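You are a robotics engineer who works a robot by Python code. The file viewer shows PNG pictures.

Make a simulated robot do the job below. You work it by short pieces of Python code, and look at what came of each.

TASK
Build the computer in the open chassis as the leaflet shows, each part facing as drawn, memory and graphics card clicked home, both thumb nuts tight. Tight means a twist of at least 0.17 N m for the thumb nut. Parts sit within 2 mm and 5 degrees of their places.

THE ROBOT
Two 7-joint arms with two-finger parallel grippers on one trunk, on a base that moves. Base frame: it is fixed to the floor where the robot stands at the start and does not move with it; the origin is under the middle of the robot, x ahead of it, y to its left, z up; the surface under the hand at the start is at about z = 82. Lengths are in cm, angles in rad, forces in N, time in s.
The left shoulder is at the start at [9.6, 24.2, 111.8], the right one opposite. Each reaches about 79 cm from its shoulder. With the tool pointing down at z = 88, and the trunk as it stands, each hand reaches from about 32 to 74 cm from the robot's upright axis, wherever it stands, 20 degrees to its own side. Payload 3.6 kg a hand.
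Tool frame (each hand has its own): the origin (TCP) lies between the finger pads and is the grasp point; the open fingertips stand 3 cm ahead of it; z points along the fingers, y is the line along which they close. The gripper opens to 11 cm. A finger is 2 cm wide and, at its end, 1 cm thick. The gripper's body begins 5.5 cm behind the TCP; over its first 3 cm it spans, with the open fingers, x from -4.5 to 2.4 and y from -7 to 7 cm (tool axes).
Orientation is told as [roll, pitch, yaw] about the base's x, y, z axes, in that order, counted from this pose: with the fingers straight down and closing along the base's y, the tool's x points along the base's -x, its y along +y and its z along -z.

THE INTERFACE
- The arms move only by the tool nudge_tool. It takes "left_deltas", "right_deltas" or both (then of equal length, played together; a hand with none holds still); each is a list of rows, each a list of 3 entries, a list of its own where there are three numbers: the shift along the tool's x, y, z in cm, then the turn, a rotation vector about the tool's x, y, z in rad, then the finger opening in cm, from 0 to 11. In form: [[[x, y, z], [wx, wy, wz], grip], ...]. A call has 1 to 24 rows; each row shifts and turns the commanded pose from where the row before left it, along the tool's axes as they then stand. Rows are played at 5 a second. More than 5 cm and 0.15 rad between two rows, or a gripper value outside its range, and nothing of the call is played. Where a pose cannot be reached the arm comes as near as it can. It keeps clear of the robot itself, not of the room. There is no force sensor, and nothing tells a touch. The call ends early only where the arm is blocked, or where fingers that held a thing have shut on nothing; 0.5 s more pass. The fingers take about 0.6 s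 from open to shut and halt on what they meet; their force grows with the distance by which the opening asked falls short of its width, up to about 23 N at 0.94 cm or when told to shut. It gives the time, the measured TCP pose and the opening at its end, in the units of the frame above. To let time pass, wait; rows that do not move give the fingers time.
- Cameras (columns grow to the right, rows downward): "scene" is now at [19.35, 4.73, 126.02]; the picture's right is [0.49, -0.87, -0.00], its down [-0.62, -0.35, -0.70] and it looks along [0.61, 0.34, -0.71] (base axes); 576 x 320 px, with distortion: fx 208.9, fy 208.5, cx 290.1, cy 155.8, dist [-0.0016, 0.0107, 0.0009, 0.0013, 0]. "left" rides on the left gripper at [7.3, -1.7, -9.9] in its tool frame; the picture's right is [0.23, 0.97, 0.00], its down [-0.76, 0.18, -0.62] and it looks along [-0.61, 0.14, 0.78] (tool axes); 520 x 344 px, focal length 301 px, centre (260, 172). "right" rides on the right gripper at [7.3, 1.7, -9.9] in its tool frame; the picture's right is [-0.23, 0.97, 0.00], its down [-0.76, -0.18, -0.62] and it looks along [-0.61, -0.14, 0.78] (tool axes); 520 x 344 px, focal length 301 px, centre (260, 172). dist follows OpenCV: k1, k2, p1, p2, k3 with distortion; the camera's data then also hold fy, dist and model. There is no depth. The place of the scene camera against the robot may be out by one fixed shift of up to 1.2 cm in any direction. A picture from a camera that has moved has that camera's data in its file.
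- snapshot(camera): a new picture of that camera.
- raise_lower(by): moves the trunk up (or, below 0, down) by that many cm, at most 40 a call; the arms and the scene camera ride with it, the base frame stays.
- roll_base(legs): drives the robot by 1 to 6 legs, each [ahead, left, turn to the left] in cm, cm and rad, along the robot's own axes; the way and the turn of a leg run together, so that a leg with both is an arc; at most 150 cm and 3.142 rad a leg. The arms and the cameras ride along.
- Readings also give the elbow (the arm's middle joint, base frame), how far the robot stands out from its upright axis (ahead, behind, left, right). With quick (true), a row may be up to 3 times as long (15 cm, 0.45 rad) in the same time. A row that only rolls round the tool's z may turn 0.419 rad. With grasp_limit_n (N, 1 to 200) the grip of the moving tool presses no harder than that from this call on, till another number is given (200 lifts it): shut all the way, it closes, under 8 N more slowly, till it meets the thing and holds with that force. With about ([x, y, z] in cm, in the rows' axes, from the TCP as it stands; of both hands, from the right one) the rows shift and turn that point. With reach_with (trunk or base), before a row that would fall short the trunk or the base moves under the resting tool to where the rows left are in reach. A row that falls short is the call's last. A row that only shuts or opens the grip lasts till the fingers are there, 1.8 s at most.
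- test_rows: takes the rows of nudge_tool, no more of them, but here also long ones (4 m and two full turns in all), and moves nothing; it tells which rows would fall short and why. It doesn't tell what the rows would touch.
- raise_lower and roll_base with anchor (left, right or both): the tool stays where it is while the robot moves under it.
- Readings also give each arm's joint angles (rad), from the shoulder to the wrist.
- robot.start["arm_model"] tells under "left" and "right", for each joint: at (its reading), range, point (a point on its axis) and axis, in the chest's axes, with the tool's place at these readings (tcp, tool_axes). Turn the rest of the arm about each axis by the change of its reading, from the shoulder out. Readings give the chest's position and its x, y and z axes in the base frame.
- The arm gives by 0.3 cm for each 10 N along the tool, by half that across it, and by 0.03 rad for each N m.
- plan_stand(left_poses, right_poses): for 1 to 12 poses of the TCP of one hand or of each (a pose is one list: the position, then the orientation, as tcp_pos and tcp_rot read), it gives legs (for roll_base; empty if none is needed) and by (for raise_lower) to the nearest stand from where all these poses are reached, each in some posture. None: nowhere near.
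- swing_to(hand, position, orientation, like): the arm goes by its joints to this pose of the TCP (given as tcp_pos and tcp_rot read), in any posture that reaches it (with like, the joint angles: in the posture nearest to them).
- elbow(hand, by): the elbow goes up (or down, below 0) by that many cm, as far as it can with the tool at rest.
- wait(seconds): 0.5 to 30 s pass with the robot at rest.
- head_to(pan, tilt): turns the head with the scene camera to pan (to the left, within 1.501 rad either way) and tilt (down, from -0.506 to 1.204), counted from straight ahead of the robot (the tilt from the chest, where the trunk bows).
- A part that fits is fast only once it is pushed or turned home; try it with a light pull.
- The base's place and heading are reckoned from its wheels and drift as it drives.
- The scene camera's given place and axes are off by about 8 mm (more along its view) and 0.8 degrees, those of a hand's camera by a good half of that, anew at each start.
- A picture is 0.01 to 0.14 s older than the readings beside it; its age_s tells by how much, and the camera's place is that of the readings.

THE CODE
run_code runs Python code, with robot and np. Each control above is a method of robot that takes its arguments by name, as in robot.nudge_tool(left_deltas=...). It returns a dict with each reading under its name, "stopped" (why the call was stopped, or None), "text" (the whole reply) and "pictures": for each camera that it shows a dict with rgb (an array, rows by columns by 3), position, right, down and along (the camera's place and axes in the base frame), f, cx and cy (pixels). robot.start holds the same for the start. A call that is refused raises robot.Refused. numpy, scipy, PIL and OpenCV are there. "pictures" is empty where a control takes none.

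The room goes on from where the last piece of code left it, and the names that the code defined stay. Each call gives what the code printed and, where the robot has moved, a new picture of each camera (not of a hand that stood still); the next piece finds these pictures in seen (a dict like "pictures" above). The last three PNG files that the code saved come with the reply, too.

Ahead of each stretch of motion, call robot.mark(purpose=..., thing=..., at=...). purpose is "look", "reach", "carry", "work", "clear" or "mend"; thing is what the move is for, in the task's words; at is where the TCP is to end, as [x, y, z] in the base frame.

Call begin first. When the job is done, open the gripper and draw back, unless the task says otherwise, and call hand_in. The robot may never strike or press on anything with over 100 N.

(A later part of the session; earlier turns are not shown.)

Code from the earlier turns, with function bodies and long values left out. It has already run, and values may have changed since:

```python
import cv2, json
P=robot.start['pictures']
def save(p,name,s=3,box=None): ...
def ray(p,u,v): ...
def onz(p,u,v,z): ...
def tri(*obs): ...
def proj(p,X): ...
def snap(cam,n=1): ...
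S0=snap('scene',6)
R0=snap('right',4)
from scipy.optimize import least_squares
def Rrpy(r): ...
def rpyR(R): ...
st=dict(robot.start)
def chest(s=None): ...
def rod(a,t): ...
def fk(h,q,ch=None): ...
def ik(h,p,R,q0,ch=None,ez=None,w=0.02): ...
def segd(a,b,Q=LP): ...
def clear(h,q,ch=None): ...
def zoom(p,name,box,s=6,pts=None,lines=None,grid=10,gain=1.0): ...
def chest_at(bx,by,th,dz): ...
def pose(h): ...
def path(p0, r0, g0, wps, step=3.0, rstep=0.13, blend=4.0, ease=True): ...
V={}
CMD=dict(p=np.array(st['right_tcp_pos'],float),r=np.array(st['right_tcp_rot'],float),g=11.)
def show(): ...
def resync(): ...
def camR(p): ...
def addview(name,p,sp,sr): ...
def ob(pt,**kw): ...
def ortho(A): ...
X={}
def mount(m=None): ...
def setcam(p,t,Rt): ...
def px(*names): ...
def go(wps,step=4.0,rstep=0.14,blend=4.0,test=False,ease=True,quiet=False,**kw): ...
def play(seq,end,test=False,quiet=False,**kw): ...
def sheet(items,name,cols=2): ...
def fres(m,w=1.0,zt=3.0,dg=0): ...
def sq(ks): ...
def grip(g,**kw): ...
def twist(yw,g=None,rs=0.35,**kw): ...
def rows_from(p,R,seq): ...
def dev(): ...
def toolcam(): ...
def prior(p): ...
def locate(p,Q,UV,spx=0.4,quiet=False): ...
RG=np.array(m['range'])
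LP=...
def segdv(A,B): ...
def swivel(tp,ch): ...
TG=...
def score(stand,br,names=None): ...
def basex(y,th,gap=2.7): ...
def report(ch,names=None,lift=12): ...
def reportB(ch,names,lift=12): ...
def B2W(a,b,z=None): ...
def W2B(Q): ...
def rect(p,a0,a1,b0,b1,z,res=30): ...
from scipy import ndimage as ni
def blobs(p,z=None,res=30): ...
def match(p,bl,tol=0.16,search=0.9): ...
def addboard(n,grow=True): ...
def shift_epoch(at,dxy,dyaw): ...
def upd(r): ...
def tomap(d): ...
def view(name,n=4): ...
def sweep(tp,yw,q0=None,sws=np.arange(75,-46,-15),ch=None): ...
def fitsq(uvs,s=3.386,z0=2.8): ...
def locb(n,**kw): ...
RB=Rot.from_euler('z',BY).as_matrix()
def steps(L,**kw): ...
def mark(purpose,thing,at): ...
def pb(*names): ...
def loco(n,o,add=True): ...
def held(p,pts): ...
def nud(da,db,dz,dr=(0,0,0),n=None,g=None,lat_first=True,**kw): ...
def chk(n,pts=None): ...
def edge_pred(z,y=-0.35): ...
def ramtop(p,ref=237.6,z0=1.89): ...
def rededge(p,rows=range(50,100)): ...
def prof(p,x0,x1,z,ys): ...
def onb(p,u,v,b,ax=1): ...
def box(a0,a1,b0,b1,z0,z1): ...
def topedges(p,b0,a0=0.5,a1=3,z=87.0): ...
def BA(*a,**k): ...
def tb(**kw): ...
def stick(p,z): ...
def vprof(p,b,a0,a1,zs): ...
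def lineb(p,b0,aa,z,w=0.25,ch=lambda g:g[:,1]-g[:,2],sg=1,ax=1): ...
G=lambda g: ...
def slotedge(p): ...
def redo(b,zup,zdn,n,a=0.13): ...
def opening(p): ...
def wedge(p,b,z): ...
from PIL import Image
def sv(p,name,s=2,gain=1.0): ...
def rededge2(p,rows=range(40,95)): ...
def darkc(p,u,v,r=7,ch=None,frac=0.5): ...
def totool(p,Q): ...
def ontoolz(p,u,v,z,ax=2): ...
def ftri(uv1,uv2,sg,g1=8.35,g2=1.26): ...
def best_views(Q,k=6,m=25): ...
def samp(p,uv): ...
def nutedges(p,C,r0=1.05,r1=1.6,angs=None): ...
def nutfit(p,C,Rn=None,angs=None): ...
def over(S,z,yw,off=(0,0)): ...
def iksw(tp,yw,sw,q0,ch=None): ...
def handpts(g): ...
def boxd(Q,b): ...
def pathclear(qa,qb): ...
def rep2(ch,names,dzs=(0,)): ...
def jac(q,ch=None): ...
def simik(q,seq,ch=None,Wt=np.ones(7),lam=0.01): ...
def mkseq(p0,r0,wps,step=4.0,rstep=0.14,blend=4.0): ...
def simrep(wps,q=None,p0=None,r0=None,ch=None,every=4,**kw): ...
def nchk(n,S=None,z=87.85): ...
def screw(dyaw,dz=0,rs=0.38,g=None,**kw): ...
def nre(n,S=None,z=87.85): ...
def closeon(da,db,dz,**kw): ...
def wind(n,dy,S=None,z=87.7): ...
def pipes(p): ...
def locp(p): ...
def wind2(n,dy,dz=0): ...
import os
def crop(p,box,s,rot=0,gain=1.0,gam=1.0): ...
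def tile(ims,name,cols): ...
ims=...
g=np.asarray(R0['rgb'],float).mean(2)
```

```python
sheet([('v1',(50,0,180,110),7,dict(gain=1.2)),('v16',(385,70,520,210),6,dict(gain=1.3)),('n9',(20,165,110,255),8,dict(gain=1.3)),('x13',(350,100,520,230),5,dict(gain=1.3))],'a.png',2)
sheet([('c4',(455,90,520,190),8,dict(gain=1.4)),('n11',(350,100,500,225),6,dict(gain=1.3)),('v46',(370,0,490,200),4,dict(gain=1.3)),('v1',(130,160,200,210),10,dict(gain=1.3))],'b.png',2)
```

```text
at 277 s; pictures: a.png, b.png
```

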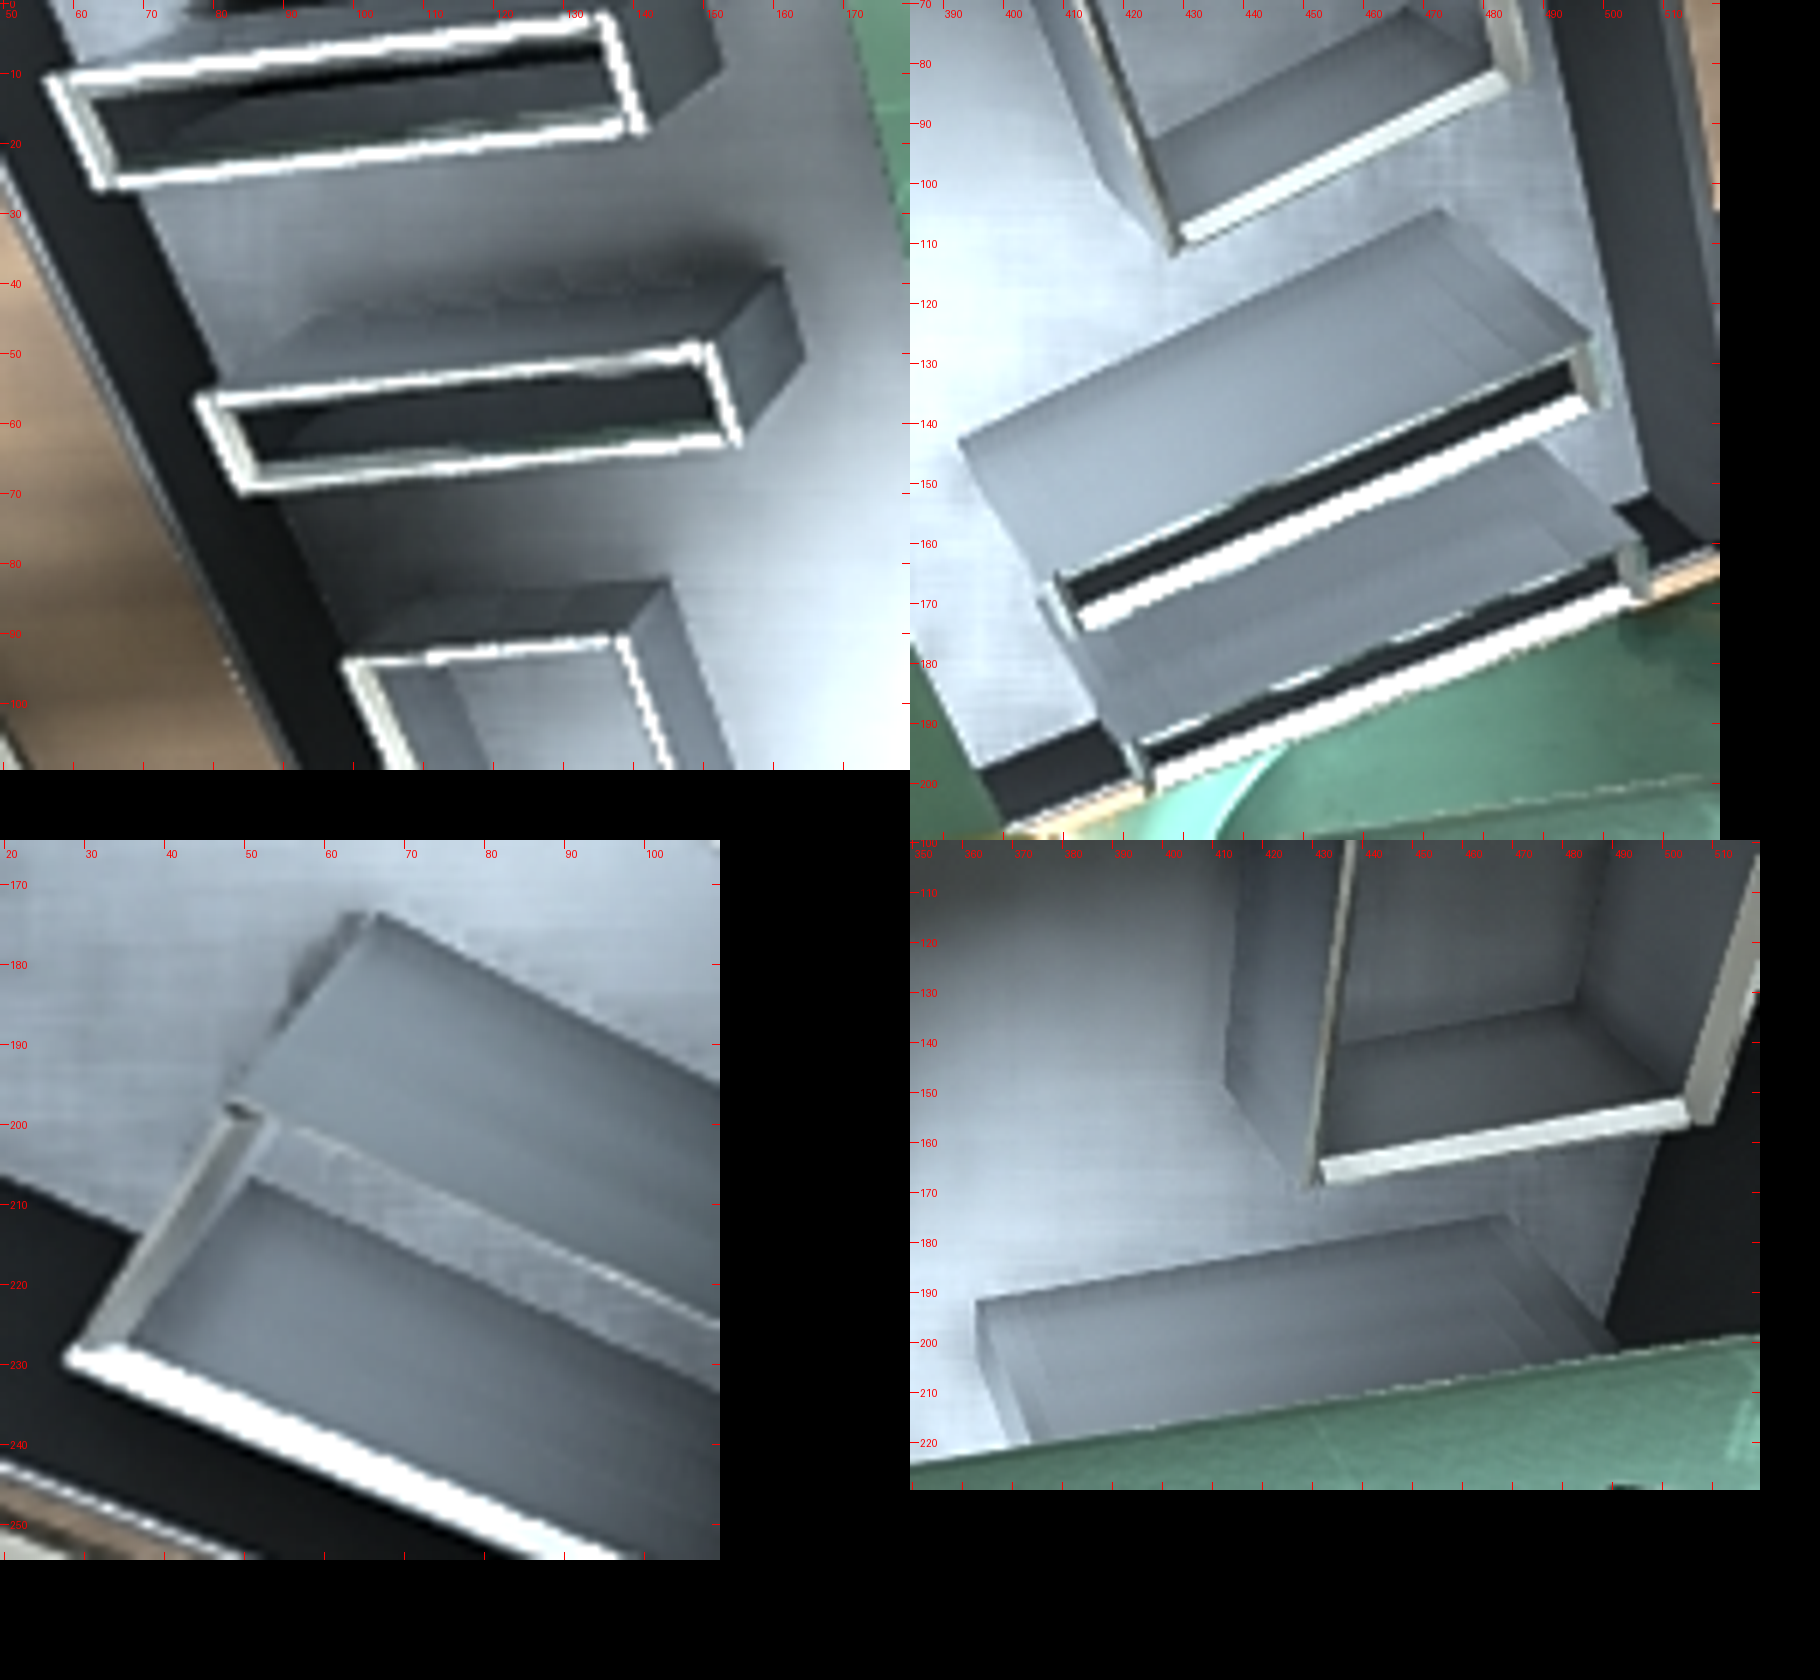

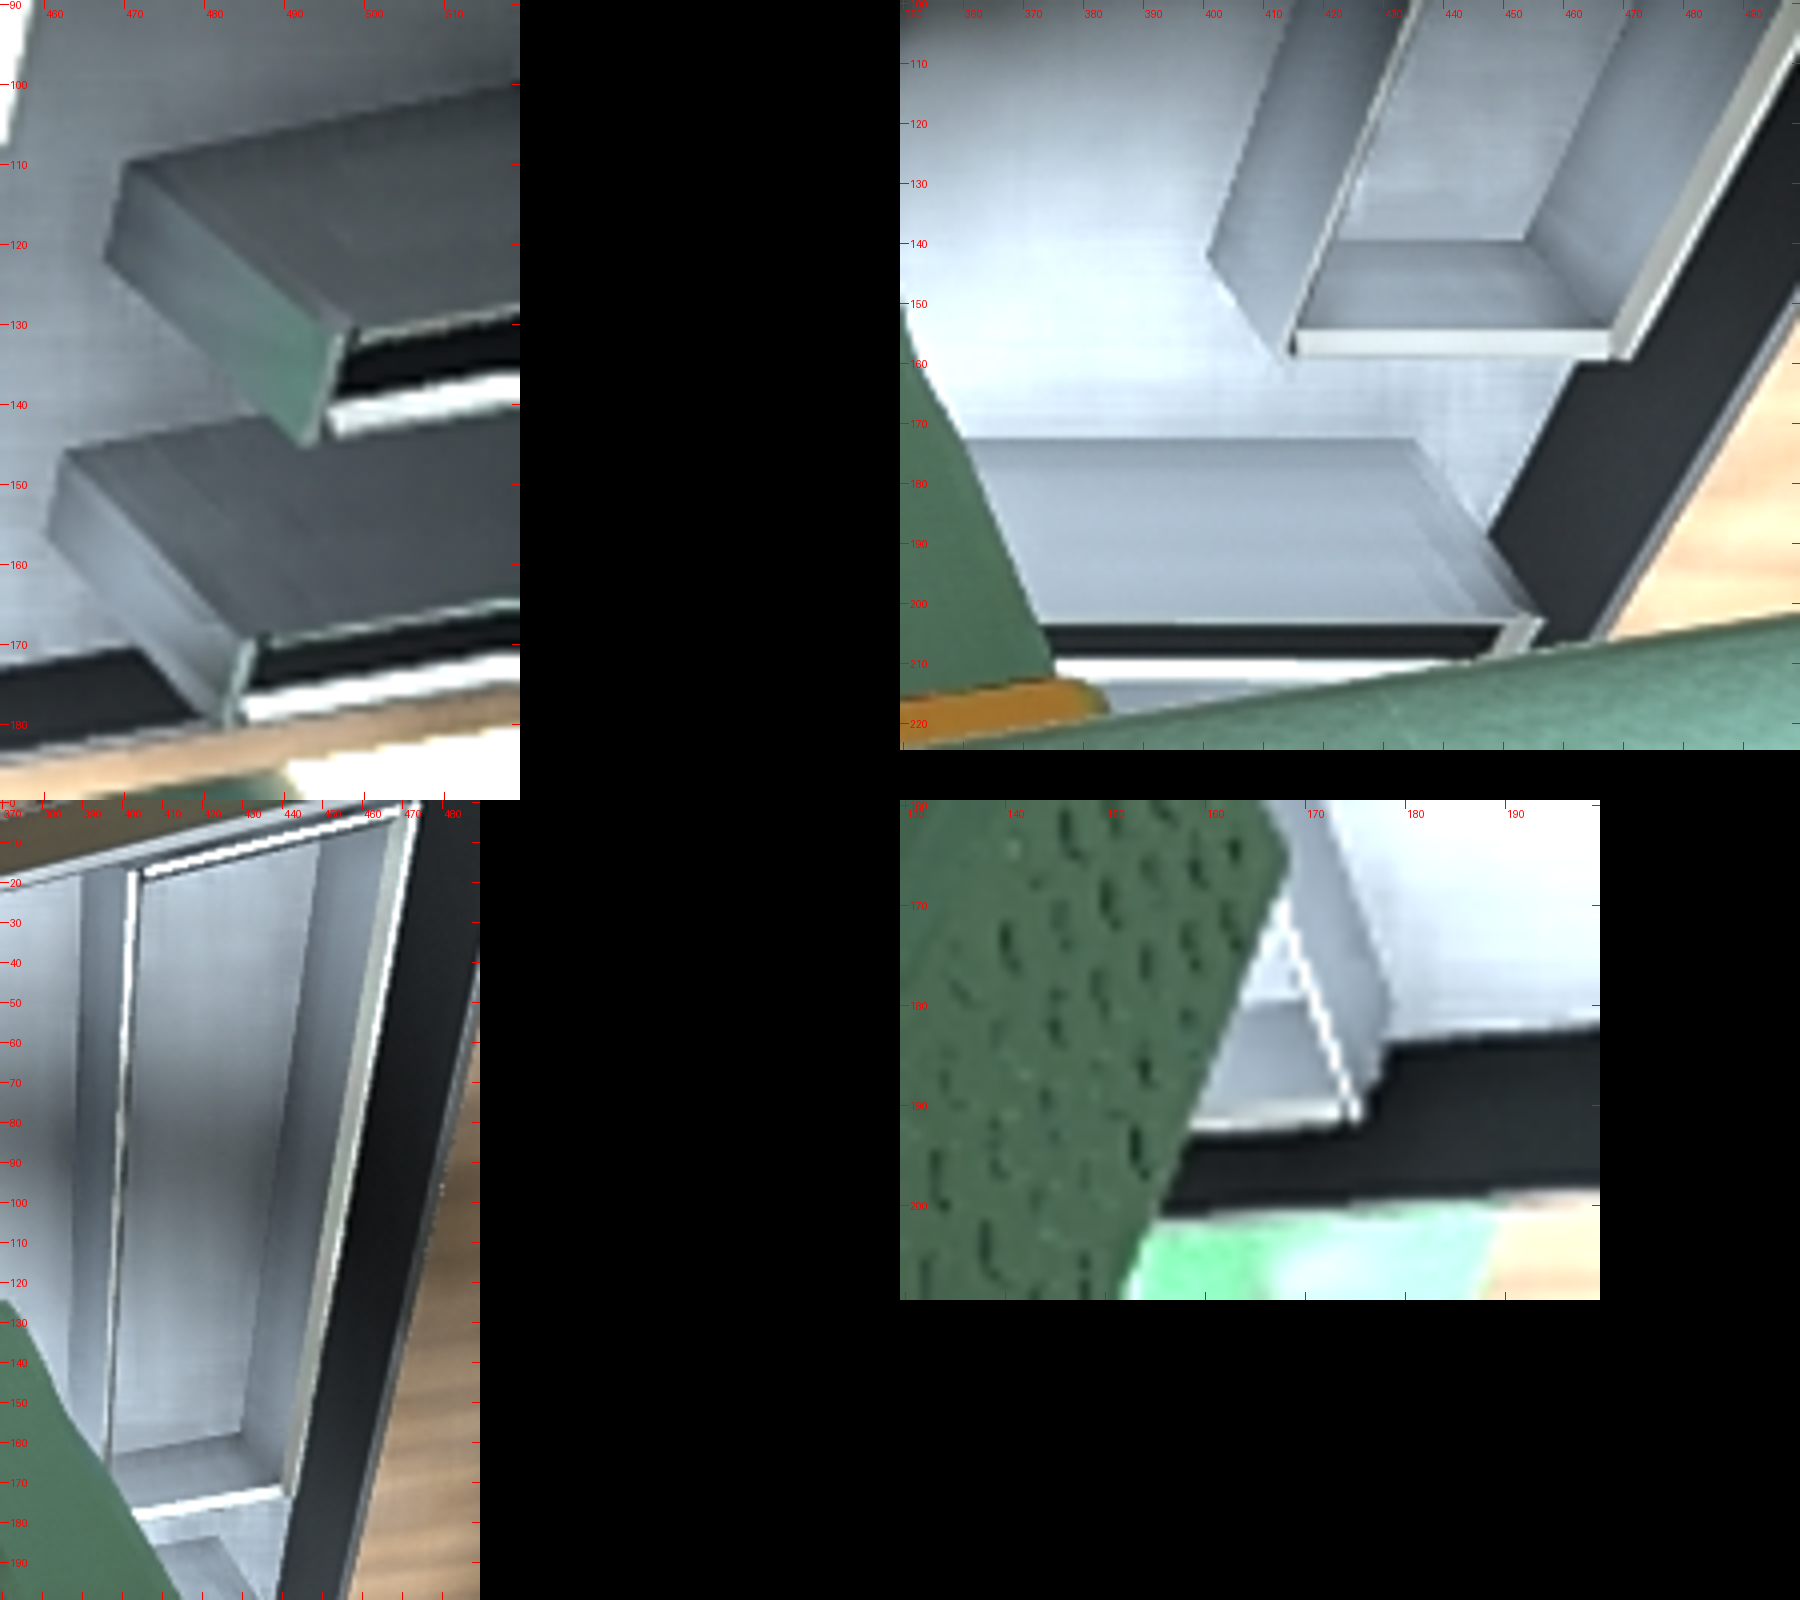

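```python
OB=dict(
bB_bl=dict(v1=(155.5,63),v16=(407,165.5),c4=(497.5,130.5)),bB_br=dict(v1=(84,70),v16=(498.5,125.5),n11=(457,202.5)),
bB_fl=dict(v1=(151,48.5),v16=(412,176),c4=(493,145.3)),bB_fr=dict(v1=(77.5,56.3),v16=(501,136.5)),
bF_bl=dict(v1=(142,18.5),v16=(420.5,194),c4=(485,168.7)),bF_br=dict(v1=(63,27),v16=(506,159.5)),
bF_fl=dict(v1=(136.5,1.5),v16=(424.5,202),c4=(482.5,180.5)),bF_fr=dict(v1=(55.7,10.3),v16=(508,169)),
pb_fl=dict(v1=(139.3,90.3),v16=(428,112.5),n9=(47.5,197.5),x13=(429,169),n11=(414,159)),
pb_fr=dict(v1=(98.3,94),v16=(487.5,83),n9=(27.3,229.3),x13=(510.3,156),n11=(471.5,159.3)),
pb_bl=dict(v1=(175.7,191.7),v46=(401,17.5)),
pb_ifr=dict(v16=(467.5,70.5),n9=(51,206.5),x13=(483,132),n11=(454,139.5)),
pb_ofl=dict(v1=(145,82.5),v16=(416,99.5),n9=(66.5,173.3),x13=(412.5,149),n11=(400.5,142.3)),
bB_obl=dict(v1=(164.7,50.5),v16=(392.3,142.7),c4=(470,109.5),x13=(362.5,191.7)),bB_obr=dict(v16=(472.7,104),x13=(468.5,174.3),n11=(435,172.5)),
bB_ofl=dict(v1=(161,38),c4=(467.3,122)),bF_obl=dict(v1=(152.7,9),c4=(462.3,145.7)))
for k,o in OB.items():
    Q,e=tb(**o);X[k]=B2W(*Q);print(k,Q,e)
print(W2B(onz(V['v46'],474,-0.5,85.4)))
```

```text
bB_bl [ -9.74 -17.68  86.47] [0.04, 0.01, 0.05]
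bB_br [ -9.79 -25.27  86.54] [0.01, 0.03, 0.02]
bB_fl [-11.21 -17.66  86.51] [0.03, 0.01, 0.03]
bB_fr [-11.18 -25.32  86.44] [0.03, 0.03]
bF_bl [-13.96 -17.63  86.48] [0.03, 0.07, 0.06]
bF_br [-13.99 -25.28  86.58] [0.06, 0.06]
bF_fl [-15.38 -17.66  86.48] [0.04, 0.02, 0.04]
bF_fr [-15.41 -25.3   86.49] [0.05, 0.05]
pb_fl [ -6.43 -21.12  85.04] [0.12, 0.05, 0.09, 0.05, 0.1]
pb_fr [ -6.49 -25.85  84.99] [0.03, 0.07, 0.04, 0.01, 0.05]
pb_bl [  9.3  -21.03  85.05] [0.04, 0.04]
pb_ifr [ -6.17 -25.57  82.53] [0.02, 0.03, 0.02, 0.03]
pb_ofl [ -6.44 -21.06  82.57] [0.05, 0.07, 0.06, 0.05, 0.01]
bB_obl [ -9.81 -17.62  82.52] [0.02, 0.01, 0.02, 0.03]
bB_obr [ -9.78 -25.26  82.57] [0.0, 0.01, 0.0]
bB_ofl [-11.17 -17.64  82.51] [0.03, 0.03]
bF_obl [-14.04 -17.67  82.46] [0.01, 0.01]
[  9.419 -25.597  85.4  ]
at 277 s; pictures: none, as the robot has not moved
```

```python
def rectify(p,O,ex,ey,w,h,ppc=60,gain=1.0):
    xs=(np.arange(int(w*ppc))+.5)/ppc;ys_=(np.arange(int(h*ppc))+.5)/ppc;Q=O+xs[None,:,None]*ex+ys_[:,None,None]*ey
    uv=proj(p,Q.reshape(-1,3)).reshape(Q.shape[:2]+(2,)).astype(np.float32)
    return np.clip(cv2.remap(np.asarray(p['rgb'],np.float32),uv[...,0],uv[...,1],cv2.INTER_CUBIC)*gain,0,255).astype(np.uint8)
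eb=RB@[0,1,0];ea=RB@[1,0,0];ez=np.array([0,0,1.])
ims=[Image.fromarray(rectify(V[n],B2W(4.05,-37.3,91.6),-eb,-ez,6,10)) for n in('v1','v2')]+[Image.fromarray(rectify(V[n],B2W(19.07,-43.7,91.6),eb,-ez,6,10)) for n in('v17','v41')]
tile(ims,'a.png',4)
for k in('S1','S2','S3','S4','S5','S6','S7','S8','S9','L0','L1','L2'):
    p=globals()[k];Q=B2W(4.05,-40.3,88);print(k,W2B(p['position']).round(0),proj(p,[Q])[0].round(0),round((Q-p['position'])@p['along']))
```

```text
S1 [-37. -53. 141.] [296. 177.] 68
S2 [-40. -56. 138.] [261.  75.] 63
S3 [-44. -46. 143.] [507. 330.] 45
S4 [-40. -23. 142.] [372. 196.] 65
S5 [-40. -23. 142.] [372. 196.] 65
S6 [-43. -17. 137.] [469. 228.] 53
S7 [-42. -17. 137.] [469. 228.] 53
S8 [-43. -17. 137.] [469. 228.] 53
S9 [-42. -17. 137.] [469. 228.] 53
L0 [-16. -32. 119.] [181. 135.] 36
L1 [-15. -32. 134.] [199.  84.] 47
L2 [-22.  -0. 120.] [392. 247.] 51
at 277 s; pictures: a.png
```

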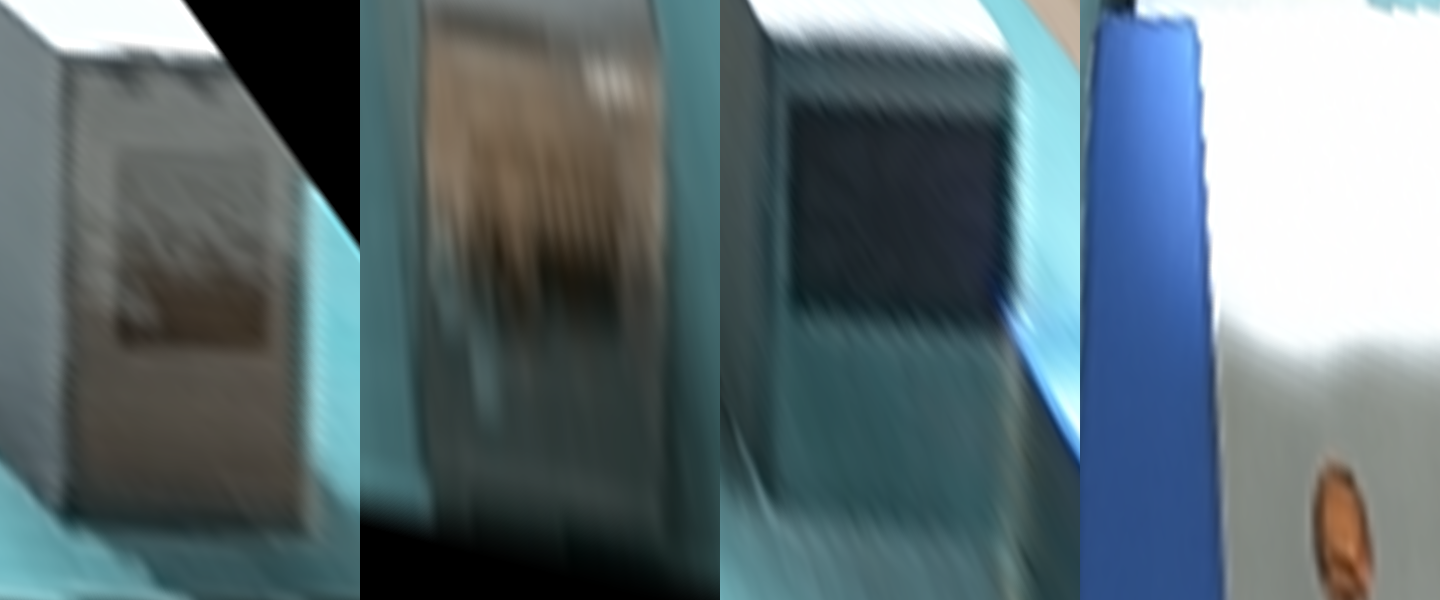

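```python
TB=dict(d1=(5.85,-68.6,93.1),d2=(10.55,-68.55,93.1),bB=(-10.485,-21.465,93.2),bF=(-14.69,-21.465,93.2),bFh=(-14.69,-21.465,99),psu=(11.56,-40.5,90.6),pb=(1.42,-23.44,90.6),gpu=(26,-58.6,91.3),gs=(-11,-0.5,92),look=(-14.5,-71,99))
for k,v in TB.items():TG[k]=tuple(B2W(*v))
for y_,th,dz in((26.2,1.3,16),(26.2,1.2,12),(26.2,1.2,16),(26.2,1.1,10.5),(26.2,1.1,15),(26.2,1.0,10.5),(26.2,0.9,8),(20,1.3,10.5),(20,1.3,15),(16,1.4,10.5),(12,1.495,10.5),(10,1.495,14)):
    x_=-5.4 if y_==26.2 else min(basex(y_,th),-5.4+(26.2-y_)*0.158)
    print(round(x_,1),y_,th,dz);rep2(chest_at(x_,y_,th,dz),['d1','d2','bB','bF','bFh','psu','pb','gpu','gs'])
```

```text
-5.4 26.2 1.3 16
  d1    BBBBBBBBBBB..AAA ####999988765432 q4 1.35 maxq2A 1.40
  d2    BBBBBBBBBBBBBXXX ##########986543 q4 1.13 maxq2A 1.44
  bB    .....BBBBBAAAAAA ##########976424 q4 2.40 maxq2A 1.50
  bF    ................ ###########86424 q4 2.49 maxq2A 1.43
  bFh   out
  psu   XXXXXBBBBBBBXXXX ###########86310 q4 1.69 maxq2A 1.28
  pb    ...BBBBBBBAAAAAA #########9865300 q4 2.03 maxq2A 1.53
  gpu   out
  gs    ........AAAAAAAA #############854 q4 1.79 maxq2A 0.88
-5.4 26.2 1.2 12
  d1    BBBBBBBBBBBBBAAA ####999987765432 q4 1.46 maxq2A 1.21
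  d2    XBBBBBBBBBBBBXXX #########9876431 q4 1.26 maxq2A 1.25
  bB    ......BBBBBAAAAA ##########975203 q4 2.45 maxq2A 1.45
  bF    ................ ###########75203 q4 2.55 maxq2A 1.36
  bFh   out
  psu   XXXXXBBBBBBBXXXX ###########85202 q4 1.77 maxq2A 1.27
  pb    ....BBBBBBBAAAAA ########99765202 q4 2.08 maxq2A 1.54
  gpu   out
  gs    ........AAAAAAAA ############9644 q4 1.81 maxq2A 0.79
-5.4 26.2 1.2 16
  d1    XBBBBBBBBBBBBAAA #####99988765432 q4 1.41 maxq2A 1.28
  d2    XBBBBBBBBBBBBXXX ##########986543 q4 1.20 maxq2A 1.33
  bB    ......BBB.AAAAAA ##########976413 q4 2.33 maxq2A 1.37
  bF    ......BBB.AAAAAA ###########86413 q4 2.43 maxq2A 1.29
  bFh   ................ #############731 q4 2.54 maxq2A 1.36
  psu   AXXXXXBBBBBXXXXX ###########96410 q4 1.67 maxq2A 1.38
  pb    ....BBBBB.AAAAAA #########9865411 q4 1.97 maxq2A 1.46
  gpu   out
  gs    ........AAAAAAAA #############854 q4 1.69 maxq2A 0.73
-5.4 26.2 1.1 10.5
  d1    XBBBBBBBBBBBBXXX ####999987765321 q4 1.53 maxq2A 1.08
  d2    XXBBBBBBBBBBBXXX #########9875421 q4 1.33 maxq2A 1.14
  bB    ......BBBBXAAAAA ##########975203 q4 2.41 maxq2A 1.31
  bF    ................ ###########75203 q4 2.51 maxq2A 1.23
  bFh   ................ ############9510 q4 2.58 maxq2A 1.26
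  psu   AXXXXXBBBBBBXXXX ###########85203 q4 1.77 maxq2A 1.37
  pb    .....BBBBBAAAAAA ########98765103 q4 2.06 maxq2A 1.43
  gpu   ......AAAAAAAAAA 99###99988766544 q4 0.45 maxq2A 1.45
  gs    ........AAAAAAAA ############8644 q4 1.74 maxq2A 0.65
-5.4 26.2 1.1 15
  d1    XXBBBBBBBBBBBXXX #####99988765432 q4 1.47 maxq2A 1.19
  d2    XXXBBBBBBBBBXXXX ##########986532 q4 1.26 maxq2A 1.26
  bB    ......BBB.AAAAAA ##########976413 q4 2.29 maxq2A 1.24
  bF    .......BBAAAAAAA ###########86403 q4 2.39 maxq2A 1.17
  bFh   ................ #############720 q4 2.48 maxq2A 1.22
  psu   AXBBBBBBBBBAAAAA ###########96411 q4 1.66 maxq2A 1.49
  pb    .....BBBBAAAAAAA #########9865311 q4 1.93 maxq2A 1.33
  gpu   out
  gs    ........AAAAAAAA #############754 q4 1.60 maxq2A 0.60
-5.4 26.2 1.0 10.5
  d1    XXXBBBBBBBBBBXXX ####999987764321 q4 1.57 maxq2A 1.06
  d2    XXXBBBBBBBBBBXXX #########9875421 q4 1.36 maxq2A 1.16
  bB    .......BBXAAAAAA ##########975203 q4 2.33 maxq2A 1.15
  bF    ........BXAAAAAA ###########75203 q4 2.43 maxq2A 1.08
  bFh   ................ ############9510 q4 2.49 maxq2A 1.10
  psu   AA.BBBBBBBBAAAAA ###########85202 q4 1.73 maxq2A 1.52
  pb    ......BBBXAAAAAA ########98765103 q4 1.98 maxq2A 1.26
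  gpu   ......AAAAAAAAAA 8999988887766554 q4 0.38 maxq2A 1.30
  gs    .......AAAAAAAAA ############8544 q4 1.62 maxq2A 0.49
-5.4 26.2 0.9 8
  d1    XXXBBBBBBBBBBXXX ####999987654321 q4 1.62 maxq2A 1.06
  d2    XXXXBBBBBBBBBXXX #########9865310 q4 1.41 maxq2A 1.20
  bB    ........BXAAAAAA ##########974103 q4 2.30 maxq2A 1.02
  bF    ........BXAAAAAA ###########75104 q4 2.40 maxq2A 0.95
  bFh   ........XXXAAAAA ############8401 q4 2.44 maxq2A 0.96
  psu   AA..BBBBBBBAAAAA ###########74113 q4 1.73 maxq2A 1.50
  pb    .......BBXAAAAAA ########98764003 q4 1.95 maxq2A 1.13
  gpu   .......AAAAAAAAA 8888888876654432 q4 0.47 maxq2A 1.23
  gs    .......AAAAAAAAA ############7445 q4 1.56 maxq2A 0.36
-4.4 20 1.3 10.5
  d1    BBBBBBBBBB....AA #####99987764321 q4 1.63 maxq2A 1.16
  d2    BBBBBBBBBBBBBXAA ##########875420 q4 1.44 maxq2A 1.19
  bB    ......BBBBBAAAAA ##########975202 q4 2.41 maxq2A 1.42
  bF    ................ ###########75202 q4 2.50 maxq2A 1.33
  bFh   ................ #############610 q4 2.57 maxq2A 1.36
  psu   XXXXXBBBBBBBXXXX ###########85203 q4 1.83 maxq2A 1.21
  pb    A...BBBBBBBAAAAA #########9875203 q4 2.08 maxq2A 1.56
  gpu   XXXXBBBBBBBXXXXX ##########876432 q4 0.74 maxq2A 1.44
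  gs    ........AAAAAAAA ############8644 q4 1.70 maxq2A 0.78
-4.4 20 1.3 15
  d1    XBBBBBBBBBB..AAA #####99988765432 q4 1.59 maxq2A 1.23
  d2    XBBBBBBBBBBBBXAA ##########986532 q4 1.39 maxq2A 1.26
  bB    ......BBBBAAAAAA ##########986401 q4 2.29 maxq2A 1.34
  bF    ......BBB.AAAAAA ###########86300 q4 2.38 maxq2A 1.26
  bFh   .......BBBXAAAAA #############830 q4 2.47 maxq2A 1.31
  psu   XXXXXXBBBBBXXXXX ###########97411 q4 1.73 maxq2A 1.34
  pb    ....BBBBBBAAAAAA #########9876401 q4 1.95 maxq2A 1.45
  gpu   .....AXAAAAAAAXX ###########98765 q4 0.55 maxq2A 1.53
  gs    ........AAAAAAAA #############754 q4 1.56 maxq2A 0.72
-3.8 16 1.4 10.5
  d1    BBBBBBBB......AA #####99988764321 q4 1.69 maxq2A 1.20
  d2    BBBBBBBBBB....AA ##########875321 q4 1.51 maxq2A 1.22
  bB    ......BBBBBAAAAA ##########975201 q4 2.38 maxq2A 1.45
  bF    ......BBBBXAAAAA ###########85201 q4 2.46 maxq2A 1.36
  bFh   ................ #############620 q4 2.53 maxq2A 1.40
  psu   XXXXBBBBBBBBXXXX ###########85203 q4 1.85 maxq2A 1.16
  pb    A...BBBBBBBAAAAA #########9876202 q4 2.05 maxq2A 1.53
  gpu   XXXBBBBBBBBXXXXX ##########976421 q4 0.83 maxq2A 1.39
  gs    ........AAAAAAAA ############8643 q4 1.64 maxq2A 0.83
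-3.2 12 1.495 10.5
  d1    BBBBBBB.......AA #####99988764321 q4 1.74 maxq2A 1.23
  d2    BBBBBBBBB.....AA ##########875420 q4 1.56 maxq2A 1.25
  bB    .....BBBBBBAAAAA ##########975301 q4 2.33 maxq2A 1.49
  bF    ......BBBBXAAAAA ###########85201 q4 2.42 maxq2A 1.39
  bFh   ......BBBBBXAAAA #############620 q4 2.48 maxq2A 1.43
  psu   XXXXBBBBBBBBXXXX ###########95203 q4 1.85 maxq2A 1.13
  pb    A...BBBBBBBXAAAA #########9876201 q4 2.02 maxq2A 1.50
  gpu   XXBBBBBBBBBBXXXX ##########976421 q4 0.88 maxq2A 1.37
  gs    ........AAAAAAAA ############8543 q4 1.56 maxq2A 0.87
-2.8 10 1.495 14
  d1    BBBBBBBB.....AAA ######9998765421 q4 1.77 maxq2A 1.22
  d2    BBBBBBBBBB...AAA ##########986421 q4 1.59 maxq2A 1.24
  bB    ......BBBBAAAAAA ###########86310 q4 2.19 maxq2A 1.36
  bF    ......BBBBAAAAAA ###########86310 q4 2.26 maxq2A 1.28
  bFh   ......BBBBXAAAAA #############840 q4 2.34 maxq2A 1.33
  psu   XXXXXBBBBBBBXXXX ############7311 q4 1.77 maxq2A 1.27
  pb    ....BBBBBBAAAAAA #########9876400 q4 1.88 maxq2A 1.49
  gpu   XXXBBBBBBBBXXXXX ###########97643 q4 0.85 maxq2A 1.44
  gs    ........AAAAAAAA #############754 q4 1.34 maxq2A 0.75
at 277 s; pictures: none, as the robot has not moved
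```

```python
print([(y_,round(basex(y_,th),1)) for y_ in(26,20,14,10,6) for th in(1.3,1.4,1.495)])
print({k:st[k] for k in('left_tcp_pos','left_elbow','stands out','left_tcp_rot')})
Lc=LP.mean(0);Ln=np.linalg.svd(LP-Lc)[2][2];Ln*=np.sign(Ln[2]);print(Ln,Ln@RB,W2B(LP).min(0),W2B(LP).max(0))
def onleaf(p,u,v):
    o,d=ray(p,u,v);return o+d*((Lc-o)@Ln)/(d@Ln)
LT=dict(p6=onleaf(R0,204,39),icon=onleaf(R0,180.5,82.5),p6s=onleaf(S0,457,254),p8=onleaf(S0,349,269),p7=onleaf(S0,269,243))
for k,v in LT.items():print(k,v.round(1),W2B(v).round(1))
```

```text
[(26, np.float64(-4.8)), (26, np.float64(-5.0)), (26, np.float64(-5.0)), (20, np.float64(-3.9)), (20, np.float64(-4.1)), (20, np.float64(-4.1)), (14, np.float64(-3.0)), (14, np.float64(-3.2)), (14, np.float64(-3.2)), (10, np.float64(-2.4)), (10, np.float64(-2.6)), (10, np.float64(-2.6)), (6, np.float64(-1.8)), (6, np.float64(-2.0)), (6, np.float64(-2.0))]
{'left_tcp_pos': [-55.52, 52.36, 105.6], 'left_elbow': [-56.44, 25.08, 134.6], 'stands out': [52.1, 31.3, 62.0, 52.8], 'left_tcp_rot': [0.006, 0.001, -0.07]}
[-0.858 -0.129  0.497] [-0.868  0.006  0.497] [-18.665 -76.594  82.4  ] [ -3.343 -34.167 108.6  ]
p6 [40.3 -9.8 92.8] [-12.7 -71.7  92.8]
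icon [ 42.7 -12.4  96.3] [-10.7 -74.7  96.3]
p6s [ 41.2 -11.   94. ] [-12.  -73.1  94. ]
p8 [34.6  1.4 85.9] [-16.5 -59.8  85.9]
p7 [31.8 16.4 85. ] [-16.9 -44.6  85. ]
at 277 s; pictures: none, as the robot has not moved
```

```python
def handleaf(q,ch,g=3):
    P_,R_,_=fk('right',q,ch);H=np.r_[handpts(g),[[7.4+dx,1.5+dy,-9.7+dz] for dx in(-2,2.5) for dy in(-2.5,2.5) for dz in(-2.5,2)]];Q=P_+H@R_.T
    return np.linalg.norm(Q[:,None]-LP[None],axis=2).min()
def simb(state,wps,ch,name='',verbose=True,**kw):
    q,p0,r0=state;w=[(B2W(*a[:3]),a[3],0) for a in wps];seq=mkseq(p0,r0,w,**dict(dict(step=3,blend=2.5),**kw));Q_=simik(q,seq,ch)
    C_=np.array([list(clear('right',x,ch).values())[:3]+[round(handleaf(x,ch),1)] for x in Q_]);E_=max(np.linalg.norm(fk('right',x,ch)[0]-s[0]) for x,s in zip(Q_,seq))
    mg=np.minimum(Q_-RG[:,0],RG[:,1]-Q_).min(0)
    if verbose:print('  ',name.ljust(6),len(seq),Q_[-1].round(2),'clr',C_.min(0),'err %.2f'%E_,'lim',[i+1 for i in range(7) if mg[i]<0.03],'minq2 %.2f'%Q_[:,1].min())
    return Q_[-1],w[-1][0],np.array([0,0,w[-1][1]] if np.isscalar(w[-1][1]) else w[-1][1],float)
c=W2B(CMD['p']);s0=simb((st['right_joint angles'],CMD['p'],CMD['r']),[(c[0],c[1]+0.2,92.5,-4.35),(c[0],c[1]+1,97,-4.35)],None,'lift')
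def restate(q,ch,yref):
    P_,R_,_=fk('right',q,ch);r=rpyR(R_);r[2]+=2*np.pi*np.round((yref-r[2])/(2*np.pi));return q,P_,r
for x_,y_,th,dz in((-3.4,13.5,1.4,14),(-2.8,10,1.495,14),(-2.8,10,1.4,14),(-3.6,15,1.3,14)):
    ch=chest_at(x_,y_,th,dz);s=restate(s0[0],ch,-4.35);print(x_,y_,th,dz,W2B(s[1]).round(1),s[2].round(2))
    s=simb(s,[(-16,-25,103,-5.0),(-19,-45,102,-5.7),(-15.5,-65,99,-6.126)],ch,'look')
    s=simb(s,[(-13,-66,112,-5.3),(-4,-67,116,-3.9),(7,-68.6,114,-2.4),(6.5,-68.6,103,-1.414),(5.85,-68.6,93.1,-1.414)],ch,'d1')
    s=simb(s,[(6,-68.6,99,-1.414),(12,-50,105,-1.414),(11,-29,105,-1.414),(0,-21.5,101,-1.414),(-10.5,-21.5,99,-1.414),(-10.5,-21.5,93.2,-1.414)],ch,'bayB')
```

```text
lift   4 [-0.78  2.36  0.23  1.61 -1.22  0.96  2.7 ] clr [27.2 32.4 41.4 30.5] err 0.00 lim [] minq2 2.36
-3.4 13.5 1.4 14 [  3.2 -10.7 101.5] [-0.01 -0.02 -4.44]
   look   23 [ 0.6   2.57 -2.43  2.49 -0.41 -0.12  2.59] clr [28.5  9.7  0.1  0.1] err 14.39 lim [2, 4, 7] minq2 2.24
   d1     38 [-0.83  1.97 -1.44  1.73 -1.49 -0.96  0.24] clr [23.1  9.7  7.   2. ] err 9.23 lim [2, 4, 7] minq2 1.97
   bayB   27 [-0.83  2.55  0.01  2.22 -1.9   0.42  0.9 ] clr [23.6  9.2  6.6  1.9] err 9.13 lim [2, 5] minq2 2.00
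-2.8 10 1.495 14 [ -0.   -9.1 101.5] [-0.01 -0.02 -4.34]
   look   23 [ 0.62  2.57 -2.51  2.51 -0.57 -0.18  2.81] clr [28.6  8.3  0.1  0.2] err 13.67 lim [2, 4, 7] minq2 2.22
   d1     38 [-0.45  1.93 -1.73  1.77 -1.59 -0.83  0.22] clr [24.5  9.7  6.3  1.4] err 9.41 lim [2, 4, 7] minq2 1.93
   bayB   27 [-0.81  2.56 -0.06  2.19 -1.8   0.34  0.89] clr [25.   9.4  7.   2.1] err 8.42 lim [2, 5] minq2 1.96
-2.8 10 1.4 14 [  3.2 -14.3 101.5] [-0.01 -0.02 -4.44]
   look   22 [ 0.62  2.53 -2.36  2.51  0.07 -0.17  2.21] clr [28.5  8.3  0.1  0.1] err 14.48 lim [2, 4, 7] minq2 2.22
   d1     38 [-0.71  2.04 -1.44  1.82 -1.56 -0.81  0.22] clr [24.8  9.7  5.5  0.2] err 9.48 lim [2, 4, 7] minq2 2.04
   bayB   27 [-0.88  2.57  0.11  2.11 -1.69  0.48  0.69] clr [25.3  7.4  4.7  0.3] err 11.18 lim [2, 5] minq2 2.07
-3.6 15 1.3 14 [  6.  -14.9 101.5] [-0.01 -0.02 -4.54]
   look   23 [ 0.53  2.51 -2.29  2.51 -0.23 -0.14  2.45] clr [28.4  9.2  0.2  0. ] err 14.82 lim [2, 4, 7] minq2 2.27
   d1     38 [-0.95  2.07 -1.3   1.74 -1.5  -0.94  0.26] clr [23.4  9.7  6.8  1.7] err 9.42 lim [2, 4, 7] minq2 2.07
   bayB   27 [-0.88  2.57  0.15  2.18 -1.85  0.51  0.76] clr [23.9  6.5  3.7  1.2] err 11.61 lim [2, 5] minq2 2.10
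at 277 s; pictures: none, as the robot has not moved
```

```python
TG['lk1']=tuple(B2W(-14.5,-71,99));TG['lk1h']=tuple(B2W(-9,-71,113));TG['lk2']=tuple(B2W(-14.5,-78,99));TG['lk2h']=tuple(B2W(-9,-78,113));TG['lk3']=tuple(B2W(-12,-71,103))
for x_,y_,th,dz in((-5.4,26.2,1.495,10.5),(-5.4,26.2,1.3,14),(-4.4,20,1.3,15),(-3.6,15,1.3,14),(-3.6,15,1.2,14),(-2.8,10,1.4,14)):
    print(x_,y_,th,dz);rep2(chest_at(x_,y_,th,dz),['lk1','lk1h','lk2','lk2h','lk3','d1','bF','bFh','gpu','gs'])
I=np.asarray(R0['rgb'],float);print(I[39:42,203:205].reshape(-1,3).mean(0),I[82:84,181].mean(0),I[35:38,202:204].reshape(-1,3).mean(0),I[44:47,203:207].reshape(-1,3).mean(0),I[60:64,230:240].reshape(-1,3).mean(0))
```

```text
-5.4 26.2 1.495 10.5
  lk1   ..............AA ################ q4 1.67 maxq2A 1.32
  lk1h  ................ ################ q4 1.54 maxq2A 1.33
  lk2   ...............A ################ q4 1.30 maxq2A 1.10
  lk2h  ................ ################ q4 1.15 maxq2A 1.12
  lk3   ...............A ################ q4 1.65 maxq2A 1.36
  d1    .....B........AA ###9999887655432 q4 1.19 maxq2A 1.47
  bF    out
  bFh   out
  gpu   out
  gs    ......BBBBAAAAAA #############755 q4 2.13 maxq2A 1.27
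-5.4 26.2 1.3 14
  lk1   ..............AA ################ q4 1.89 maxq2A 1.48
  lk1h  BB.............. ################ q4 1.81 maxq2A 1.35
  lk2   ..............AA ################ q4 1.58 maxq2A 1.47
  lk2h  ................ ################ q4 1.50 maxq2A 1.48
  lk3   ..B............A ################ q4 1.88 maxq2A 1.42
  d1    BBBBBBBBBB...AAA ####999987765432 q4 1.37 maxq2A 1.37
  bF    ................ ##########975304 q4 2.55 maxq2A 1.47
  bFh   out
  gpu   out
  gs    ........AAAAAAAA #############754 q4 1.85 maxq2A 0.91
-4.4 20 1.3 15
  lk1   BBB...........AA ################ q4 2.13 maxq2A 1.32
  lk1h  B............... ################ q4 2.06 maxq2A 1.16
  lk2   ..............AA ################ q4 1.86 maxq2A 1.50
  lk2h  BB.............. ################ q4 1.80 maxq2A 1.37
  lk3   BBB...........AA ################ q4 2.12 maxq2A 1.24
  d1    XBBBBBBBBBB..AAA #####99988765432 q4 1.59 maxq2A 1.23
  bF    ......BBB.AAAAAA ###########86300 q4 2.38 maxq2A 1.26
  bFh   .......BBBXAAAAA #############830 q4 2.47 maxq2A 1.31
  gpu   .....AXAAAAAAAXX ###########98765 q4 0.55 maxq2A 1.53
  gs    ........AAAAAAAA #############754 q4 1.56 maxq2A 0.72
-3.6 15 1.3 14
  lk1   BBB...........AA ################ q4 2.31 maxq2A 1.19
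  lk1h  ................ ################ q4 2.21 maxq2A 1.02
  lk2   ..............AA ################ q4 2.06 maxq2A 1.37
  lk2h  B............... ################ q4 1.98 maxq2A 1.23
  lk3   BBB...........AA ################ q4 2.29 maxq2A 1.09
  d1    XBBBBBBBBBB..AAA ######9998765421 q4 1.74 maxq2A 1.11
  bF    .......BBAAAAAAA ###########86310 q4 2.26 maxq2A 1.12
  bFh   .......BBXAAAAAA #############830 q4 2.34 maxq2A 1.16
  gpu   A.BBBBBB.AAAAXXX ###########97643 q4 0.79 maxq2A 1.53
  gs    .......AAAAAAAAA ############9754 q4 1.35 maxq2A 0.58
-3.6 15 1.2 14
  lk1   BBBB..........AA ################ q4 2.37 maxq2A 1.03
  lk1h  A............... ################ q4 2.27 maxq2A 0.83
  lk2   BBBB..........AA ################ q4 2.14 maxq2A 1.21
  lk2h  B............... ################ q4 2.05 maxq2A 1.05
  lk3   BBB...........AA ################ q4 2.35 maxq2A 0.91
  d1    XXBBBBBBBBBBBXAA ######9998765421 q4 1.78 maxq2A 1.06
  bF    ........BAAAAAAA ###########86410 q4 2.18 maxq2A 0.98
  bFh   ........BXAAAAAA #############830 q4 2.25 maxq2A 1.01
  gpu   ........AAAAAAAA ###########97653 q4 0.77 maxq2A 1.51
  gs    .......AAAAAAAAA #############765 q4 1.19 maxq2A 0.40
-2.8 10 1.4 14
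  lk1   BBB...........AA ################ q4 2.40 maxq2A 1.22
  lk1h  ................ ################ q4 2.30 maxq2A 1.04
  lk2   ..............AA ################ q4 2.16 maxq2A 1.40
  lk2h  B............... ################ q4 2.08 maxq2A 1.25
  lk3   BB............AA ################ q4 2.38 maxq2A 1.12
  d1    XBBBBBBBBB...AAA ######9998765421 q4 1.82 maxq2A 1.11
  bF    .......BBAAAAAAA ###########86410 q4 2.19 maxq2A 1.13
  bFh   .......BBXAAAAAA #############840 q4 2.26 maxq2A 1.17
  gpu   AXXXXBBBBBXXXXXX ###########97642 q4 0.89 maxq2A 1.46
  gs    .......AAAAAAAAA #############765 q4 1.20 maxq2A 0.58
[41.708 43.833 44.   ] [35.625 40.125 40.375] [54.833 58.833 57.542] [85.625 87.438 76.083] [198.244 207.062 202.619]
at 277 s; pictures: none, as the robot has not moved
```

```python
def rendbox(x,bx,patch,bg,ss=6,lin=False):
    # x: P0(2),u(2),h(2),l(2),far scale,top,side,end,patch,ink,line width,sigma,sharp,bg
    u0,v0,u1,v1=bx;U,Vv=np.meshgrid(u0-0.5+(np.arange((u1-u0)*ss)+.5)/ss,v0-0.5+(np.arange((v1-v0)*ss)+.5)/ss);G=np.stack([U,Vv],-1)
    P0,u,h,l=x[0:2],x[2:4],x[4:6],x[6:8];k=x[8];ct,cs,ce,cp,ci,lw,sg,sh,cb=x[9:18]
    tf=(lambda c:(np.abs(c)/255)**2.2) if lin else (lambda c:c)
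    def poly(Q):
        Q=np.array(Q);sgn=np.sign((Q[1]-Q[0])[0]*(Q[2]-Q[1])[1]-(Q[1]-Q[0])[1]*(Q[2]-Q[1])[0]);d=1e9
        for i in range(len(Q)):
            e=Q[(i+1)%len(Q)]-Q[i];n=sgn*np.array([-e[1],e[0]])/np.linalg.norm(e);d=np.minimum(d,(G-Q[i])@n)
        return np.clip(d*ss+.5,0,1)
    def line(a,b):
        e=b-a;t=np.clip((G-a)@e/(e@e),0,1);d=np.linalg.norm(G-a-t[...,None]*e,axis=-1);return np.clip((abs(lw)/2-d)*ss+.5,0,1)
    I=np.full(U.shape,tf(cb));A,B=P0,P0+u;Af,Bf=P0+l,P0+l+k*u
    x0,x1,y0,y1=patch
    for m,c in((poly([A,B,Bf,Af]),ct),(poly([A,Af,Af+k*h,A+h]),cs),(poly([A,B,B+h,A+h]),ce),(poly([A+x0*u+y0*h,A+x1*u+y0*h,A+x1*u+y1*h,A+x0*u+y1*h]),cp)):I=I*(1-m)+tf(c)*m
    m=np.max([line(a,b) for a,b in((A,B),(A,Af),(B,Bf),(Af,Bf),(A,A+h),(B,B+h),(A+h,B+h),(A+h,Af+k*h),(Af,Af+k*h))],0);I=I*(1-m)+tf(ci)*m
    I=ni.gaussian_filter(I,abs(sg)*ss,mode='nearest').reshape(v1-v0,ss,u1-u0,ss).mean((1,3))
    if lin:I=255*I**(1/2.2)
    return I+sh*(I-ni.gaussian_filter(I,1.0,mode='nearest'))
FAN=(0.0625,0.9375,0.1,0.5375);INL=(0.19,0.81,0.19,0.6)
g=np.asarray(R0['rgb'],float)@[0.3,0.59,0.11]
sheet([(R0,(170,74,192,100),28,dict(gain=1.5,grid=2)),(R0,(190,28,214,68),20,dict(gain=1.8,grid=2))],'a.png',2)
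```

```text
at 277 s; pictures: a.png
```

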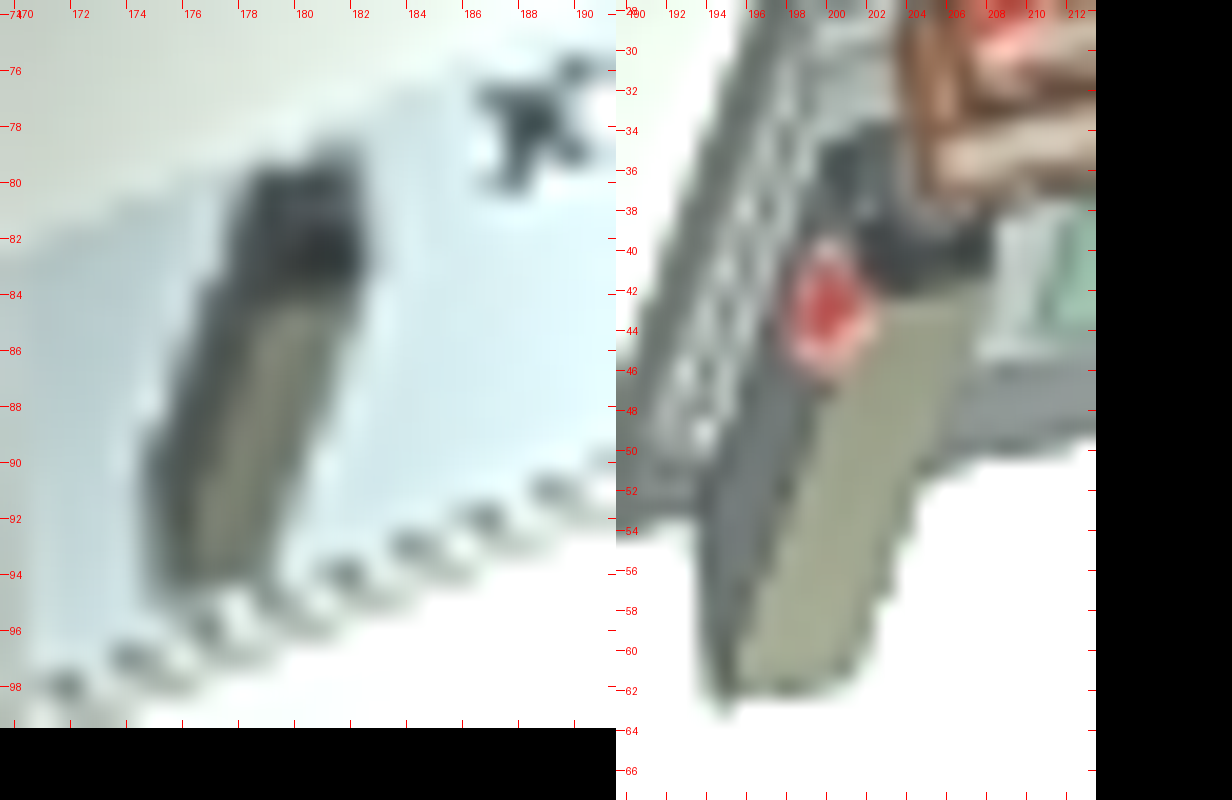

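```python
def fitbox(g,bx,x0,mask,patch,lin,sig0):
    D=g[bx[1]:bx[3],bx[0]:bx[2]]
    def f(x):return np.r_[((rendbox(x,bx,patch,0,4,lin)-D)*mask).ravel()/2.5,(x-x0)/sig0]
    s=least_squares(f,x0,loss='soft_l1',x_scale=sig0,max_nfev=60);return s
bx=(172,77,186,96);x0=np.array([178.7,84.3,3.5,-0.4,-0.2,-4.7,-3.1,10.3,1,83,60,58,35,35,0.4,0.3,0.3,148.])
sig0=np.array([.7,.7,.5,.4,.5,.7,.7,1,.05,6,10,2,8,10,.3,.2,.5,8])
m=np.ones((19,14));m[:3,:6]=0;m[17:,6:]=0;m*=np.where(g[77:96,172:186]>120,0.25,1)
for lin in(False,True):
    for nm,pt in(('fan',FAN),('inlet',INL)):
        s=fitbox(g,bx,x0,m,pt,lin,sig0);print('icon',lin,nm,round(s.cost,1),s.x.round(1))
bx=(192,31,211,65);x0=np.array([201.6,42.6,6.8,-1.0,-0.6,-8.6,-6.5,19.8,0.97,86,70,58,35,35,0.4,0.3,0.3,105.])
I=np.asarray(R0['rgb'],float)[31:65,192:211];red=ni.binary_dilation(I[...,0]-I[...,1]>4)
sil=rendbox(np.r_[x0[:9],1,1,1,1,1,0.4,0.1,0,0],bx,FAN,0,4)
m=(sil>0.9)*1.0;m[8:15,14:18]=1;m*=~red
for lin in(False,True):
    for nm,pt in(('fan',FAN),('inlet',INL)):
        s=fitbox(g,bx,x0,m,pt,lin,sig0);print('p6',lin,nm,round(s.cost,1),s.x.round(1))
print(m[3:14,7:19].astype(int))
```

```text
icon False fan 92.3 [179.   84.5   3.6  -0.8  -0.5  -4.8  -3.8  10.6   1.   83.4  62.3  59.9  43.1  33.3   0.1   0.4   0.4 144.4]
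icon False inlet 103.9 [178.9  84.6   3.6  -0.7  -0.5  -4.9  -3.7  10.5   1.   83.4  61.8  57.9  41.   31.2   0.1   0.4   0.3 144.7]
icon True fan 95.8 [178.9  84.5   3.7  -0.7  -0.5  -4.9  -3.8  10.7   1.   83.4  62.7  60.1  43.   34.8   0.3   0.4   0.4 144.7]
icon True inlet 106.0 [178.9  84.5   3.7  -0.8  -0.5  -4.9  -3.8  10.6   1.   83.5  62.4  58.1  41.7  31.8   0.3   0.4   0.3 145. ]
p6 False fan 96.8 [201.5  43.1   7.   -1.7  -0.8  -8.5  -7.2  20.    1.   89.3  66.1  58.5  44.7  19.9  -0.1   0.2   0.3 109.6]
p6 False inlet 120.1 [201.5  42.9   7.   -1.5  -0.8  -8.4  -7.2  20.    1.   89.4  66.2  55.5  46.4  27.9  -0.1   0.2   0.3 109.8]
p6 True fan 99.4 [201.4  43.1   7.1  -1.6  -0.8  -8.5  -7.1  20.    1.   89.1  66.4  58.5  44.8  25.8  -0.2   0.2   0.4 109.4]
p6 True inlet 118.1 [201.5  43.    7.1  -1.6  -0.9  -8.3  -7.1  19.9   0.9  89.3  66.1  55.1  46.2  27.9   0.2   0.2   0.3 109.9]
[[0 0 0 0 0 0 0 0 0 0 0 0]
 [0 0 1 1 0 0 0 0 0 0 0 0]
 [0 0 1 1 1 0 0 0 0 0 0 0]
 [0 0 1 1 1 0 0 0 0 0 0 0]
 [0 1 1 1 1 1 0 0 0 0 0 0]
 [0 0 0 1 1 1 1 0 0 1 1 0]
 [0 0 0 0 1 1 1 1 1 1 1 0]
 [0 0 0 0 0 1 1 1 1 1 1 0]
 [0 0 0 0 0 0 1 1 1 1 1 0]
 [0 0 0 0 0 0 1 1 1 1 1 0]
 [0 0 0 0 0 1 1 1 1 1 1 0]]
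at 277 s; pictures: none, as the robot has not moved
```

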